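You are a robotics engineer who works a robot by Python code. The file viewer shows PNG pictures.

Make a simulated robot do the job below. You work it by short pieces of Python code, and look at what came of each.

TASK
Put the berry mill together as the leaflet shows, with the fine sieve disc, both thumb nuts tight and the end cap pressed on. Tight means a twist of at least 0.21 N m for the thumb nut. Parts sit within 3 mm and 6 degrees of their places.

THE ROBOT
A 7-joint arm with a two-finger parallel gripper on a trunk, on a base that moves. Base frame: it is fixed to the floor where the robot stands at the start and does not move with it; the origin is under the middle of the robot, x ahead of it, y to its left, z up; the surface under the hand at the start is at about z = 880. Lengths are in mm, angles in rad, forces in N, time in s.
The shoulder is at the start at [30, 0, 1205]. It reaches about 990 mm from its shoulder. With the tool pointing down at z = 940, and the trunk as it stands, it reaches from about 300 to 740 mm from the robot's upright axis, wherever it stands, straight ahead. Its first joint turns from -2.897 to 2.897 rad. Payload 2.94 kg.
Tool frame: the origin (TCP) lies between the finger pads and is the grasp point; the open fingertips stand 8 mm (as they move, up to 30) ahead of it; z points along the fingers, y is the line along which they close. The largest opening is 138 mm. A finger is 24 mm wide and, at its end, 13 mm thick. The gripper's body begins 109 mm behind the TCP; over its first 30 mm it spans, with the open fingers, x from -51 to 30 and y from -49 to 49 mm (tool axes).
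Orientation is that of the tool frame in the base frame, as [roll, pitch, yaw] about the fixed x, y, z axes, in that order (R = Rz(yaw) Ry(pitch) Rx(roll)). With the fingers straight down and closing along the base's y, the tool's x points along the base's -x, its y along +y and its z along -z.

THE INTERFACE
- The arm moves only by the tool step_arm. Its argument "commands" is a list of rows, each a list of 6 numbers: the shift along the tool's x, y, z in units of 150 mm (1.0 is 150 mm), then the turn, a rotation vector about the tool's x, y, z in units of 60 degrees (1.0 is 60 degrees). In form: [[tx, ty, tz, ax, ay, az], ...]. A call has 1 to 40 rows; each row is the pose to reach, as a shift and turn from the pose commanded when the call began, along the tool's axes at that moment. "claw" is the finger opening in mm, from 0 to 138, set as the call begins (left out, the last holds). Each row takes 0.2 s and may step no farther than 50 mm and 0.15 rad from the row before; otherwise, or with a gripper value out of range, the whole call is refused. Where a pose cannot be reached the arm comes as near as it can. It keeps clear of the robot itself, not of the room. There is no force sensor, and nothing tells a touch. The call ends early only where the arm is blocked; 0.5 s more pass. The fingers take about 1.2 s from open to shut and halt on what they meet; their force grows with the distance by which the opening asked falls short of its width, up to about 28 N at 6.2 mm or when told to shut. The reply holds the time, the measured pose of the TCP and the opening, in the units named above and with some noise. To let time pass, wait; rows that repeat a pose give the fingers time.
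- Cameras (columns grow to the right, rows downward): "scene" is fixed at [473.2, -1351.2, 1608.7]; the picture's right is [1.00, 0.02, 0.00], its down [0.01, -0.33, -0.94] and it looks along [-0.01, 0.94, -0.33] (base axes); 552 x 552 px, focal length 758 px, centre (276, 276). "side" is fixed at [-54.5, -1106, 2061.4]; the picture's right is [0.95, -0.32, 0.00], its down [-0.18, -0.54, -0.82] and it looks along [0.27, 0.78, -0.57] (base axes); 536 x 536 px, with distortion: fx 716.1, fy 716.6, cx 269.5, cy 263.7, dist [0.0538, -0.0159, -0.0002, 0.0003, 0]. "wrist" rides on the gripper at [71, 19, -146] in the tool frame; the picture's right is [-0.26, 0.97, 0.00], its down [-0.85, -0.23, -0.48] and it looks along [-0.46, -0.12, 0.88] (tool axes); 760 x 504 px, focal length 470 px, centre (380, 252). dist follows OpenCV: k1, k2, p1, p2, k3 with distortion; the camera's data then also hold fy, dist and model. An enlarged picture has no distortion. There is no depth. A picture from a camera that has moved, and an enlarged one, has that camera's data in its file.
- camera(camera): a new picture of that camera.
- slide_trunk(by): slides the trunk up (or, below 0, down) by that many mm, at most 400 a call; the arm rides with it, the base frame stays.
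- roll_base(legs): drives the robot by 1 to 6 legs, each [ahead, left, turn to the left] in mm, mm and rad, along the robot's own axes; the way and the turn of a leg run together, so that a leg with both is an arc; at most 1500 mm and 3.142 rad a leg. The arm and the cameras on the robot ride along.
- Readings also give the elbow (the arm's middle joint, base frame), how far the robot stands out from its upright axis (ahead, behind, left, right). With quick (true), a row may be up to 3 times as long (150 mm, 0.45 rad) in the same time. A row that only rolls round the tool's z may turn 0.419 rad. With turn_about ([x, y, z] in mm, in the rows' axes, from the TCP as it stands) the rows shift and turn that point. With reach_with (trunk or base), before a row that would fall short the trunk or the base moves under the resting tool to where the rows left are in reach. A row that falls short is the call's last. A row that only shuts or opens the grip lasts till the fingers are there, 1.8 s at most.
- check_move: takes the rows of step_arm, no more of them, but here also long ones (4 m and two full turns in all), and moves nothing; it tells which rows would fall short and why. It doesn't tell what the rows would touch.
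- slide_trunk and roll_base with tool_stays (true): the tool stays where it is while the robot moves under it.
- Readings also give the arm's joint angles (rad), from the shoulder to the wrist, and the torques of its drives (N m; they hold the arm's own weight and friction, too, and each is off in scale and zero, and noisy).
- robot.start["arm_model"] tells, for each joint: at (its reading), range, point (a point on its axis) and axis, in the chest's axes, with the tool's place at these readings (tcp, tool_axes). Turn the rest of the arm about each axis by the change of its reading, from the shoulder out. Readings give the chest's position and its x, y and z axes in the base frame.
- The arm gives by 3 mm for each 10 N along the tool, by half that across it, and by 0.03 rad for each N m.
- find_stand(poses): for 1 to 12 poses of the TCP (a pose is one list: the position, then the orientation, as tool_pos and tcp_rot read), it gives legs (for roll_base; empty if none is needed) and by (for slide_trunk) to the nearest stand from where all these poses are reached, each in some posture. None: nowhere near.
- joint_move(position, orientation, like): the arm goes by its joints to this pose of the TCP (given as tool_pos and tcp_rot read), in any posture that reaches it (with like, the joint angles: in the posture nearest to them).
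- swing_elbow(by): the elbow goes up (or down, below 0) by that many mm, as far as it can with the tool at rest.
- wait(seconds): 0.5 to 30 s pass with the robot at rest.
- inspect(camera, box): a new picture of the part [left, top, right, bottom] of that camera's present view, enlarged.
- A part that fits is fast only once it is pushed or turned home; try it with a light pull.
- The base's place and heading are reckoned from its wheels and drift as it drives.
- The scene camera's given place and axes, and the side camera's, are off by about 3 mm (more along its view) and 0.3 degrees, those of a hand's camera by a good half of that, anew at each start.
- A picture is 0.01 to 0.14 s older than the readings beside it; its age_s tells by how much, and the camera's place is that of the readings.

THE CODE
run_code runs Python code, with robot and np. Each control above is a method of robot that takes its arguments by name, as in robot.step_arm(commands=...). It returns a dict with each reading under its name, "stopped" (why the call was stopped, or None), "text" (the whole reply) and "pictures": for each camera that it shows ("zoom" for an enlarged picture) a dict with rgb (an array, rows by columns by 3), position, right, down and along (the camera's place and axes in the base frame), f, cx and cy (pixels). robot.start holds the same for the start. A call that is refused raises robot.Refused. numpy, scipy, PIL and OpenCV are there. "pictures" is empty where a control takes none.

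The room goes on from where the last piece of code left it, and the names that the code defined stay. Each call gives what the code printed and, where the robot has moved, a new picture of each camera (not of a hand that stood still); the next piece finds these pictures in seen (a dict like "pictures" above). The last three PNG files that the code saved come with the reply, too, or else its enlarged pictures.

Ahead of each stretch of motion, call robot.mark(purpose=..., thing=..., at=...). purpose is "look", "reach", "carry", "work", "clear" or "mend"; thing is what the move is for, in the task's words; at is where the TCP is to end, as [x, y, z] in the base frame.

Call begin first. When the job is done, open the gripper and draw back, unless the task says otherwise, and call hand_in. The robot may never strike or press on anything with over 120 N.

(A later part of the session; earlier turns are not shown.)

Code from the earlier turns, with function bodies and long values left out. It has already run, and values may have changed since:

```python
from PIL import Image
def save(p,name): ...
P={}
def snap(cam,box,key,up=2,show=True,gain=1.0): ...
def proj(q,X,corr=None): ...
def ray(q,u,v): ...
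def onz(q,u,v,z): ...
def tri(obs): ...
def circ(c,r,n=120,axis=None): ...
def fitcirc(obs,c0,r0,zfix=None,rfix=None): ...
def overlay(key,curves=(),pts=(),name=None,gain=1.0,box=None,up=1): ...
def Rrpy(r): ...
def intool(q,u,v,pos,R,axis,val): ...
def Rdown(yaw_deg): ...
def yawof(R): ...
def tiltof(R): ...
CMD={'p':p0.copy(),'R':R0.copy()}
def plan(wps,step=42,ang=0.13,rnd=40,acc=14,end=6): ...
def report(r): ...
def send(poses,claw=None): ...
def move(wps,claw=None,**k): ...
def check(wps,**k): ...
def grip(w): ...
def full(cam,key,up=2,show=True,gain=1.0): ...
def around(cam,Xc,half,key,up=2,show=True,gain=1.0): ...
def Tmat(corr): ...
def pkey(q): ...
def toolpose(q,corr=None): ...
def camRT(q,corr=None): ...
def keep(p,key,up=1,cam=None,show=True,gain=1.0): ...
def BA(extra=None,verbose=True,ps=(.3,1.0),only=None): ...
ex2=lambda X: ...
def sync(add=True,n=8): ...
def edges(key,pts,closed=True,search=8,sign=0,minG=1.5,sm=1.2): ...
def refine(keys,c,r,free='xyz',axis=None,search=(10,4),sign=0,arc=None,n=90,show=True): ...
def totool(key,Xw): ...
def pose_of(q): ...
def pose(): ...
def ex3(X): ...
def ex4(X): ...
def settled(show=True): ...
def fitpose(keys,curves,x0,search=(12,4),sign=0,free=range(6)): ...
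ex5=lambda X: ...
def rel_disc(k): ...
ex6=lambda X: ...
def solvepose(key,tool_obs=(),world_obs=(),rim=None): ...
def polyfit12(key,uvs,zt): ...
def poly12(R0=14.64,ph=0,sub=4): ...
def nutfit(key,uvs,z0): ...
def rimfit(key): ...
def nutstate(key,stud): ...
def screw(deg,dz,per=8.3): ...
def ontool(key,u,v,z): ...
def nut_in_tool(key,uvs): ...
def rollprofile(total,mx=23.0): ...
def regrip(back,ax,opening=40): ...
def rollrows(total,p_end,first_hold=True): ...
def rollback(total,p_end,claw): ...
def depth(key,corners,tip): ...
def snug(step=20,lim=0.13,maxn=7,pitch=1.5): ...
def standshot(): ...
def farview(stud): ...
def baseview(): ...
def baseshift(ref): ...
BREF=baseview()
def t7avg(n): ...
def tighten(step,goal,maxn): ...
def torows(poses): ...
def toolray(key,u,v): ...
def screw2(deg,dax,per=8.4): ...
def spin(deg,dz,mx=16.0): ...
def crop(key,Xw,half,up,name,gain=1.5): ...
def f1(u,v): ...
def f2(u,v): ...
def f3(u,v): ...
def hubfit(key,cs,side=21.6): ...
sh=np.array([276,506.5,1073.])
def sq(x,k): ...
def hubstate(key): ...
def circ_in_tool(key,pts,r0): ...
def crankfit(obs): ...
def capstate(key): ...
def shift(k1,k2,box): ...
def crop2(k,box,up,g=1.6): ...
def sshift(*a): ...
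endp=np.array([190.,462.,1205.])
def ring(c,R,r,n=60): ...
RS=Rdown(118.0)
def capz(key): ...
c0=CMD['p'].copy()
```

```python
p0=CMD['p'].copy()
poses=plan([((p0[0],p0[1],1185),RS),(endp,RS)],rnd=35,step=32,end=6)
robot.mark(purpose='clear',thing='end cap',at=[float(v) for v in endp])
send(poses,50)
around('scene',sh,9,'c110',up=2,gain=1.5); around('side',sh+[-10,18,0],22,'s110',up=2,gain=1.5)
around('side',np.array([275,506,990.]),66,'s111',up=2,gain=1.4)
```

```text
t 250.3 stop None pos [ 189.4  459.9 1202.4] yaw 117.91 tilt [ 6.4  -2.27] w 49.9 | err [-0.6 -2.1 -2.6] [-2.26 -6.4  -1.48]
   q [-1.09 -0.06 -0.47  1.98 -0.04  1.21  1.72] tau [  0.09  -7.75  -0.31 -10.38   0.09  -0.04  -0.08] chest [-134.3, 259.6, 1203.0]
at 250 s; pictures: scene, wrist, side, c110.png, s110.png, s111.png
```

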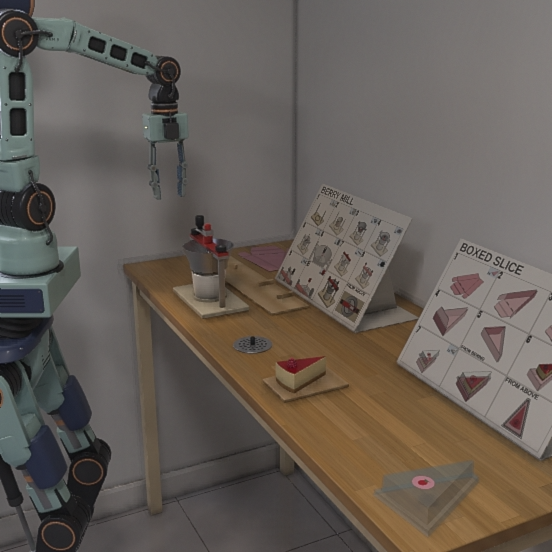

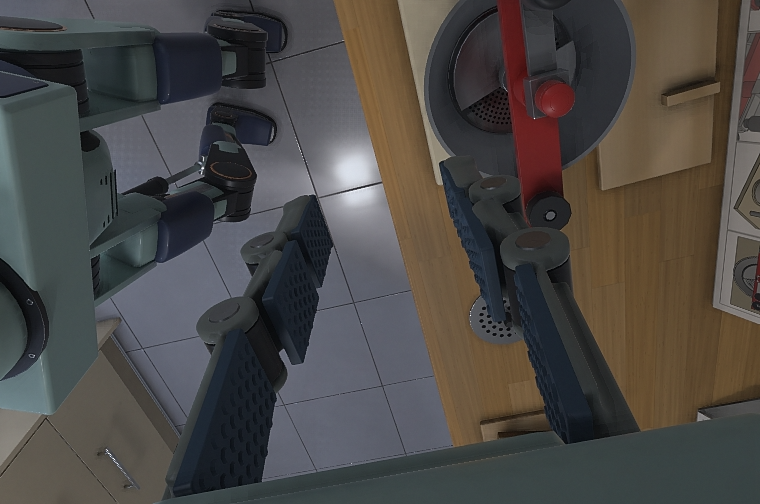

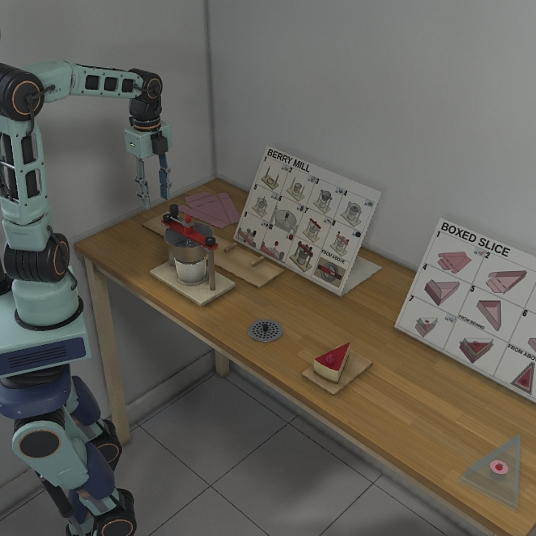

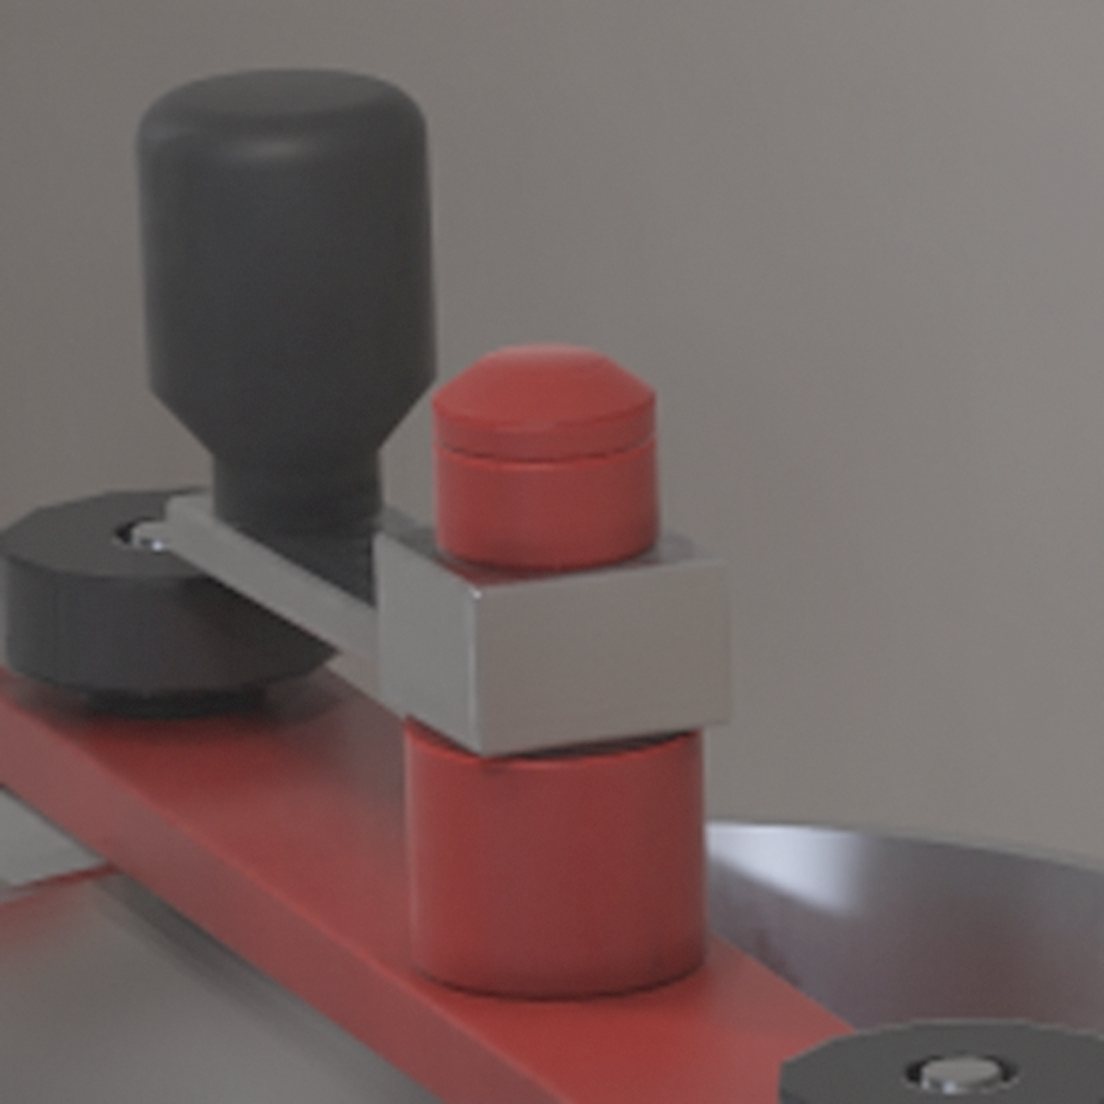

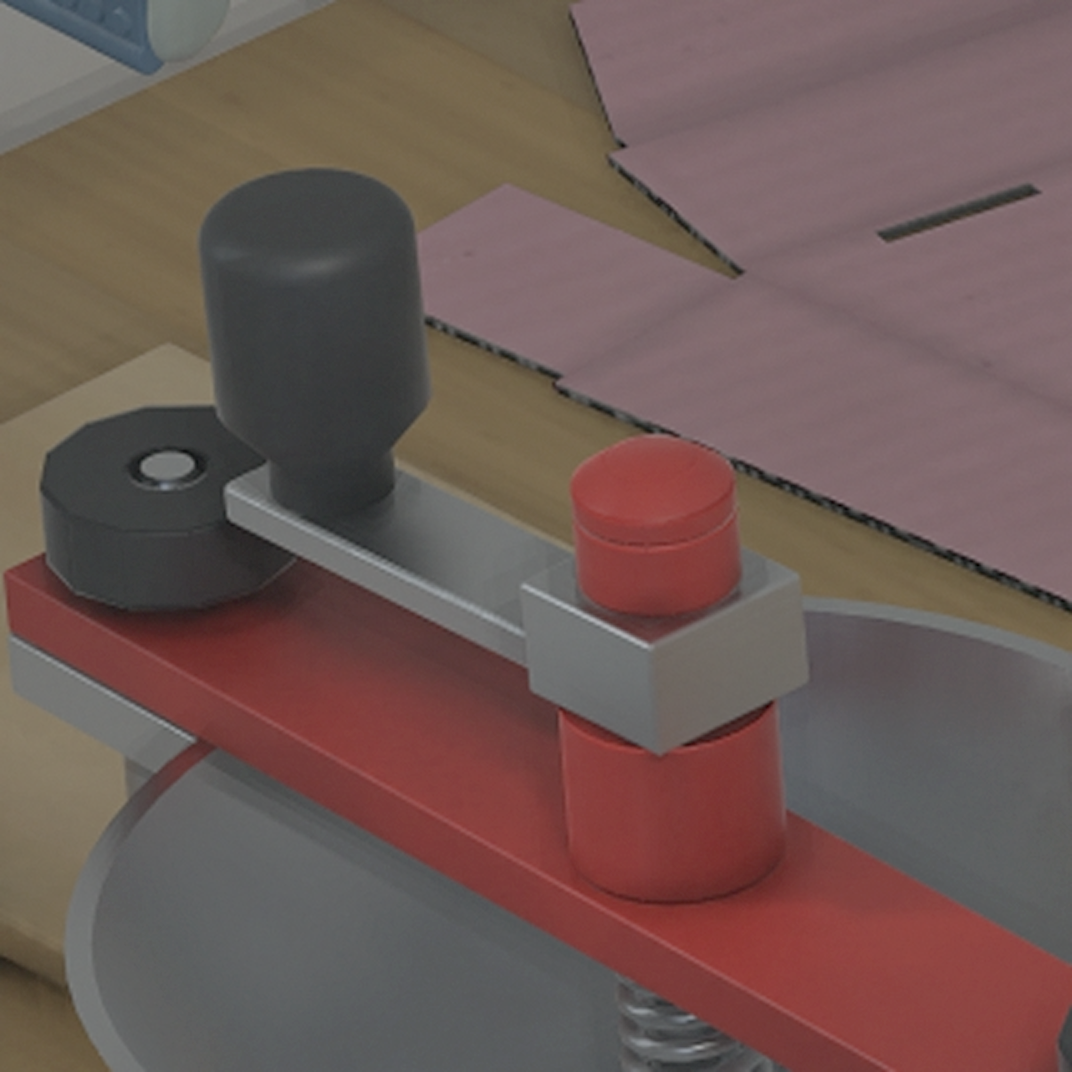

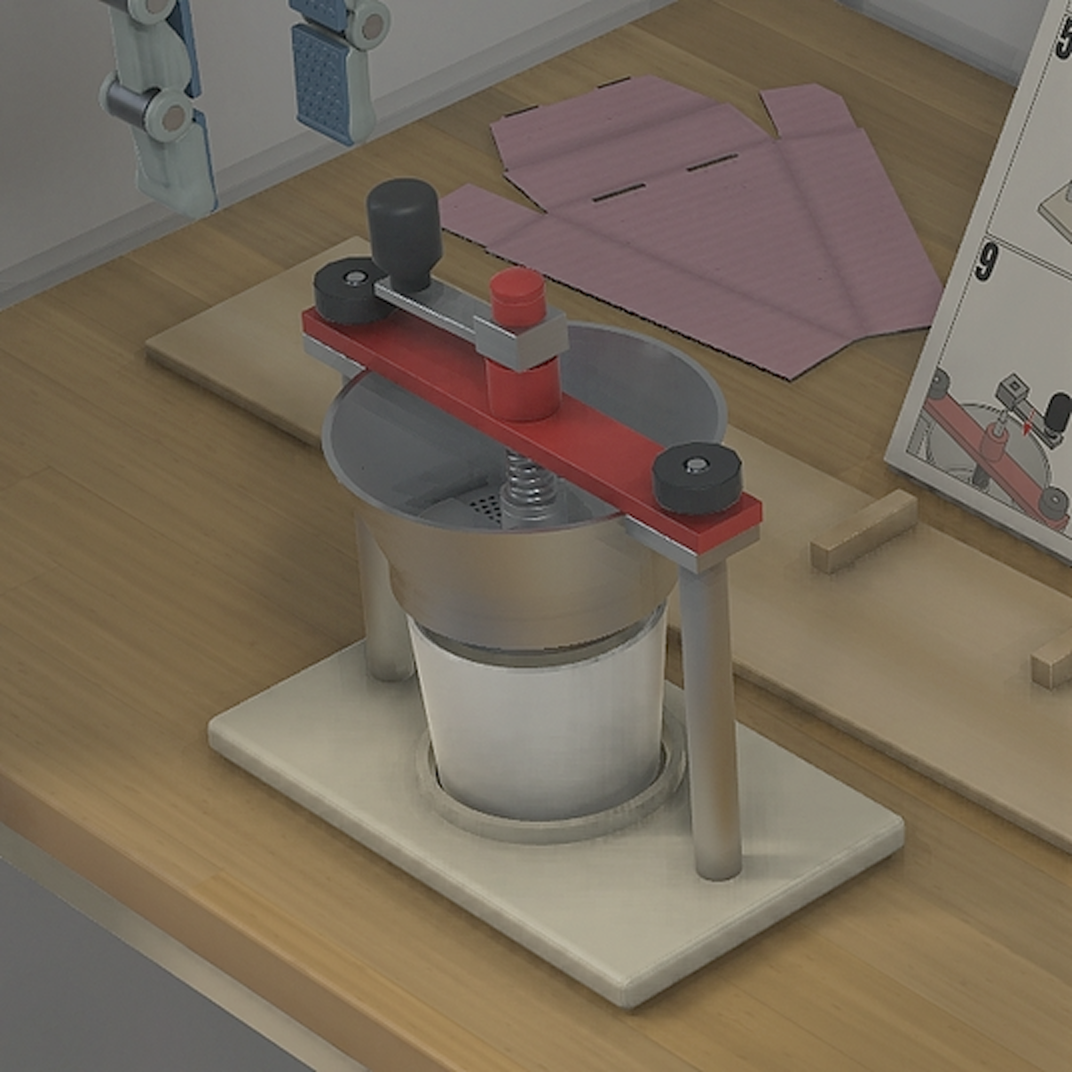

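```python
xf=crankfit([('c110','lt',377,535),('c110','ft',479,593),('c110','rt',726,556),('c110','lb',382,700),('c110','fb',484,757),('c110','rb',731,720),('c110','et',167,502),('c110','eb',169,553),
 ('s110','lt',521,584),('s110','ft',652,648),('s110','rt',797,572),('s110','lb',531,692),('s110','fb',660,757),('s110','rb',808,680),('s110','et',224,487),('s110','eb',227,521)])
snap('side',[228,140,388,300],'leafF')
print('stand shift',np.round(baseshift(BREF).ravel(),1))
print('far nut unchanged',sshift('cS','c110',[0,560,130,730]),'near nut',sshift('cS','c110',[790,1010,1100,1100]))
```

```text
hub top [ 275.19  506.19 1074.86] yaw,pitch(knob down +),roll [117.58   2.35   0.  ] rms px 1.8
stand shift [-0.3  0.  -0.1  0.  -0.3 -0.1]
far nut unchanged [ 0.04 -0.02] near nut [-0.01  0.  ]
at 250 s; pictures: leafF.png
```

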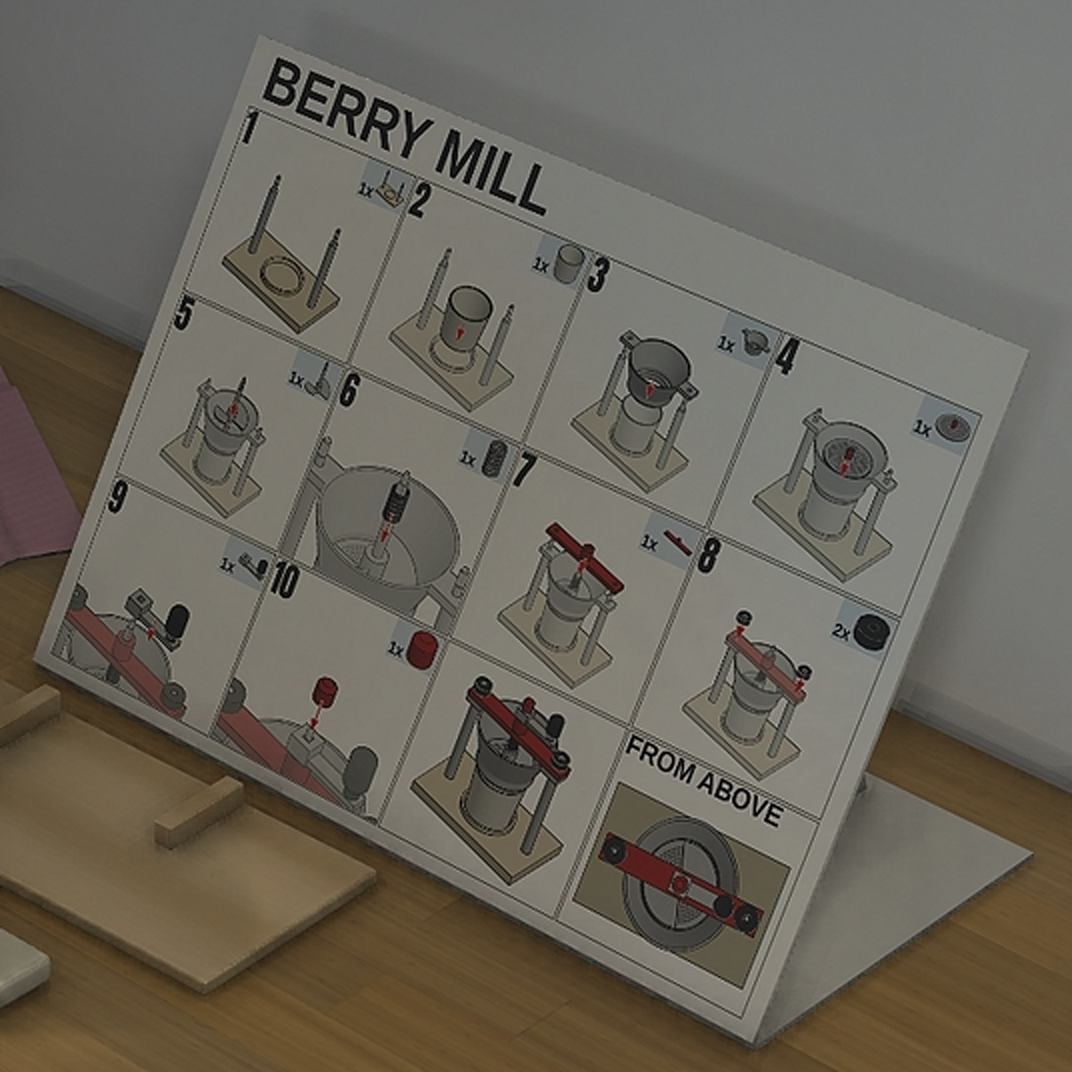

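Request:
hand_in()

```text
Handed in.
```

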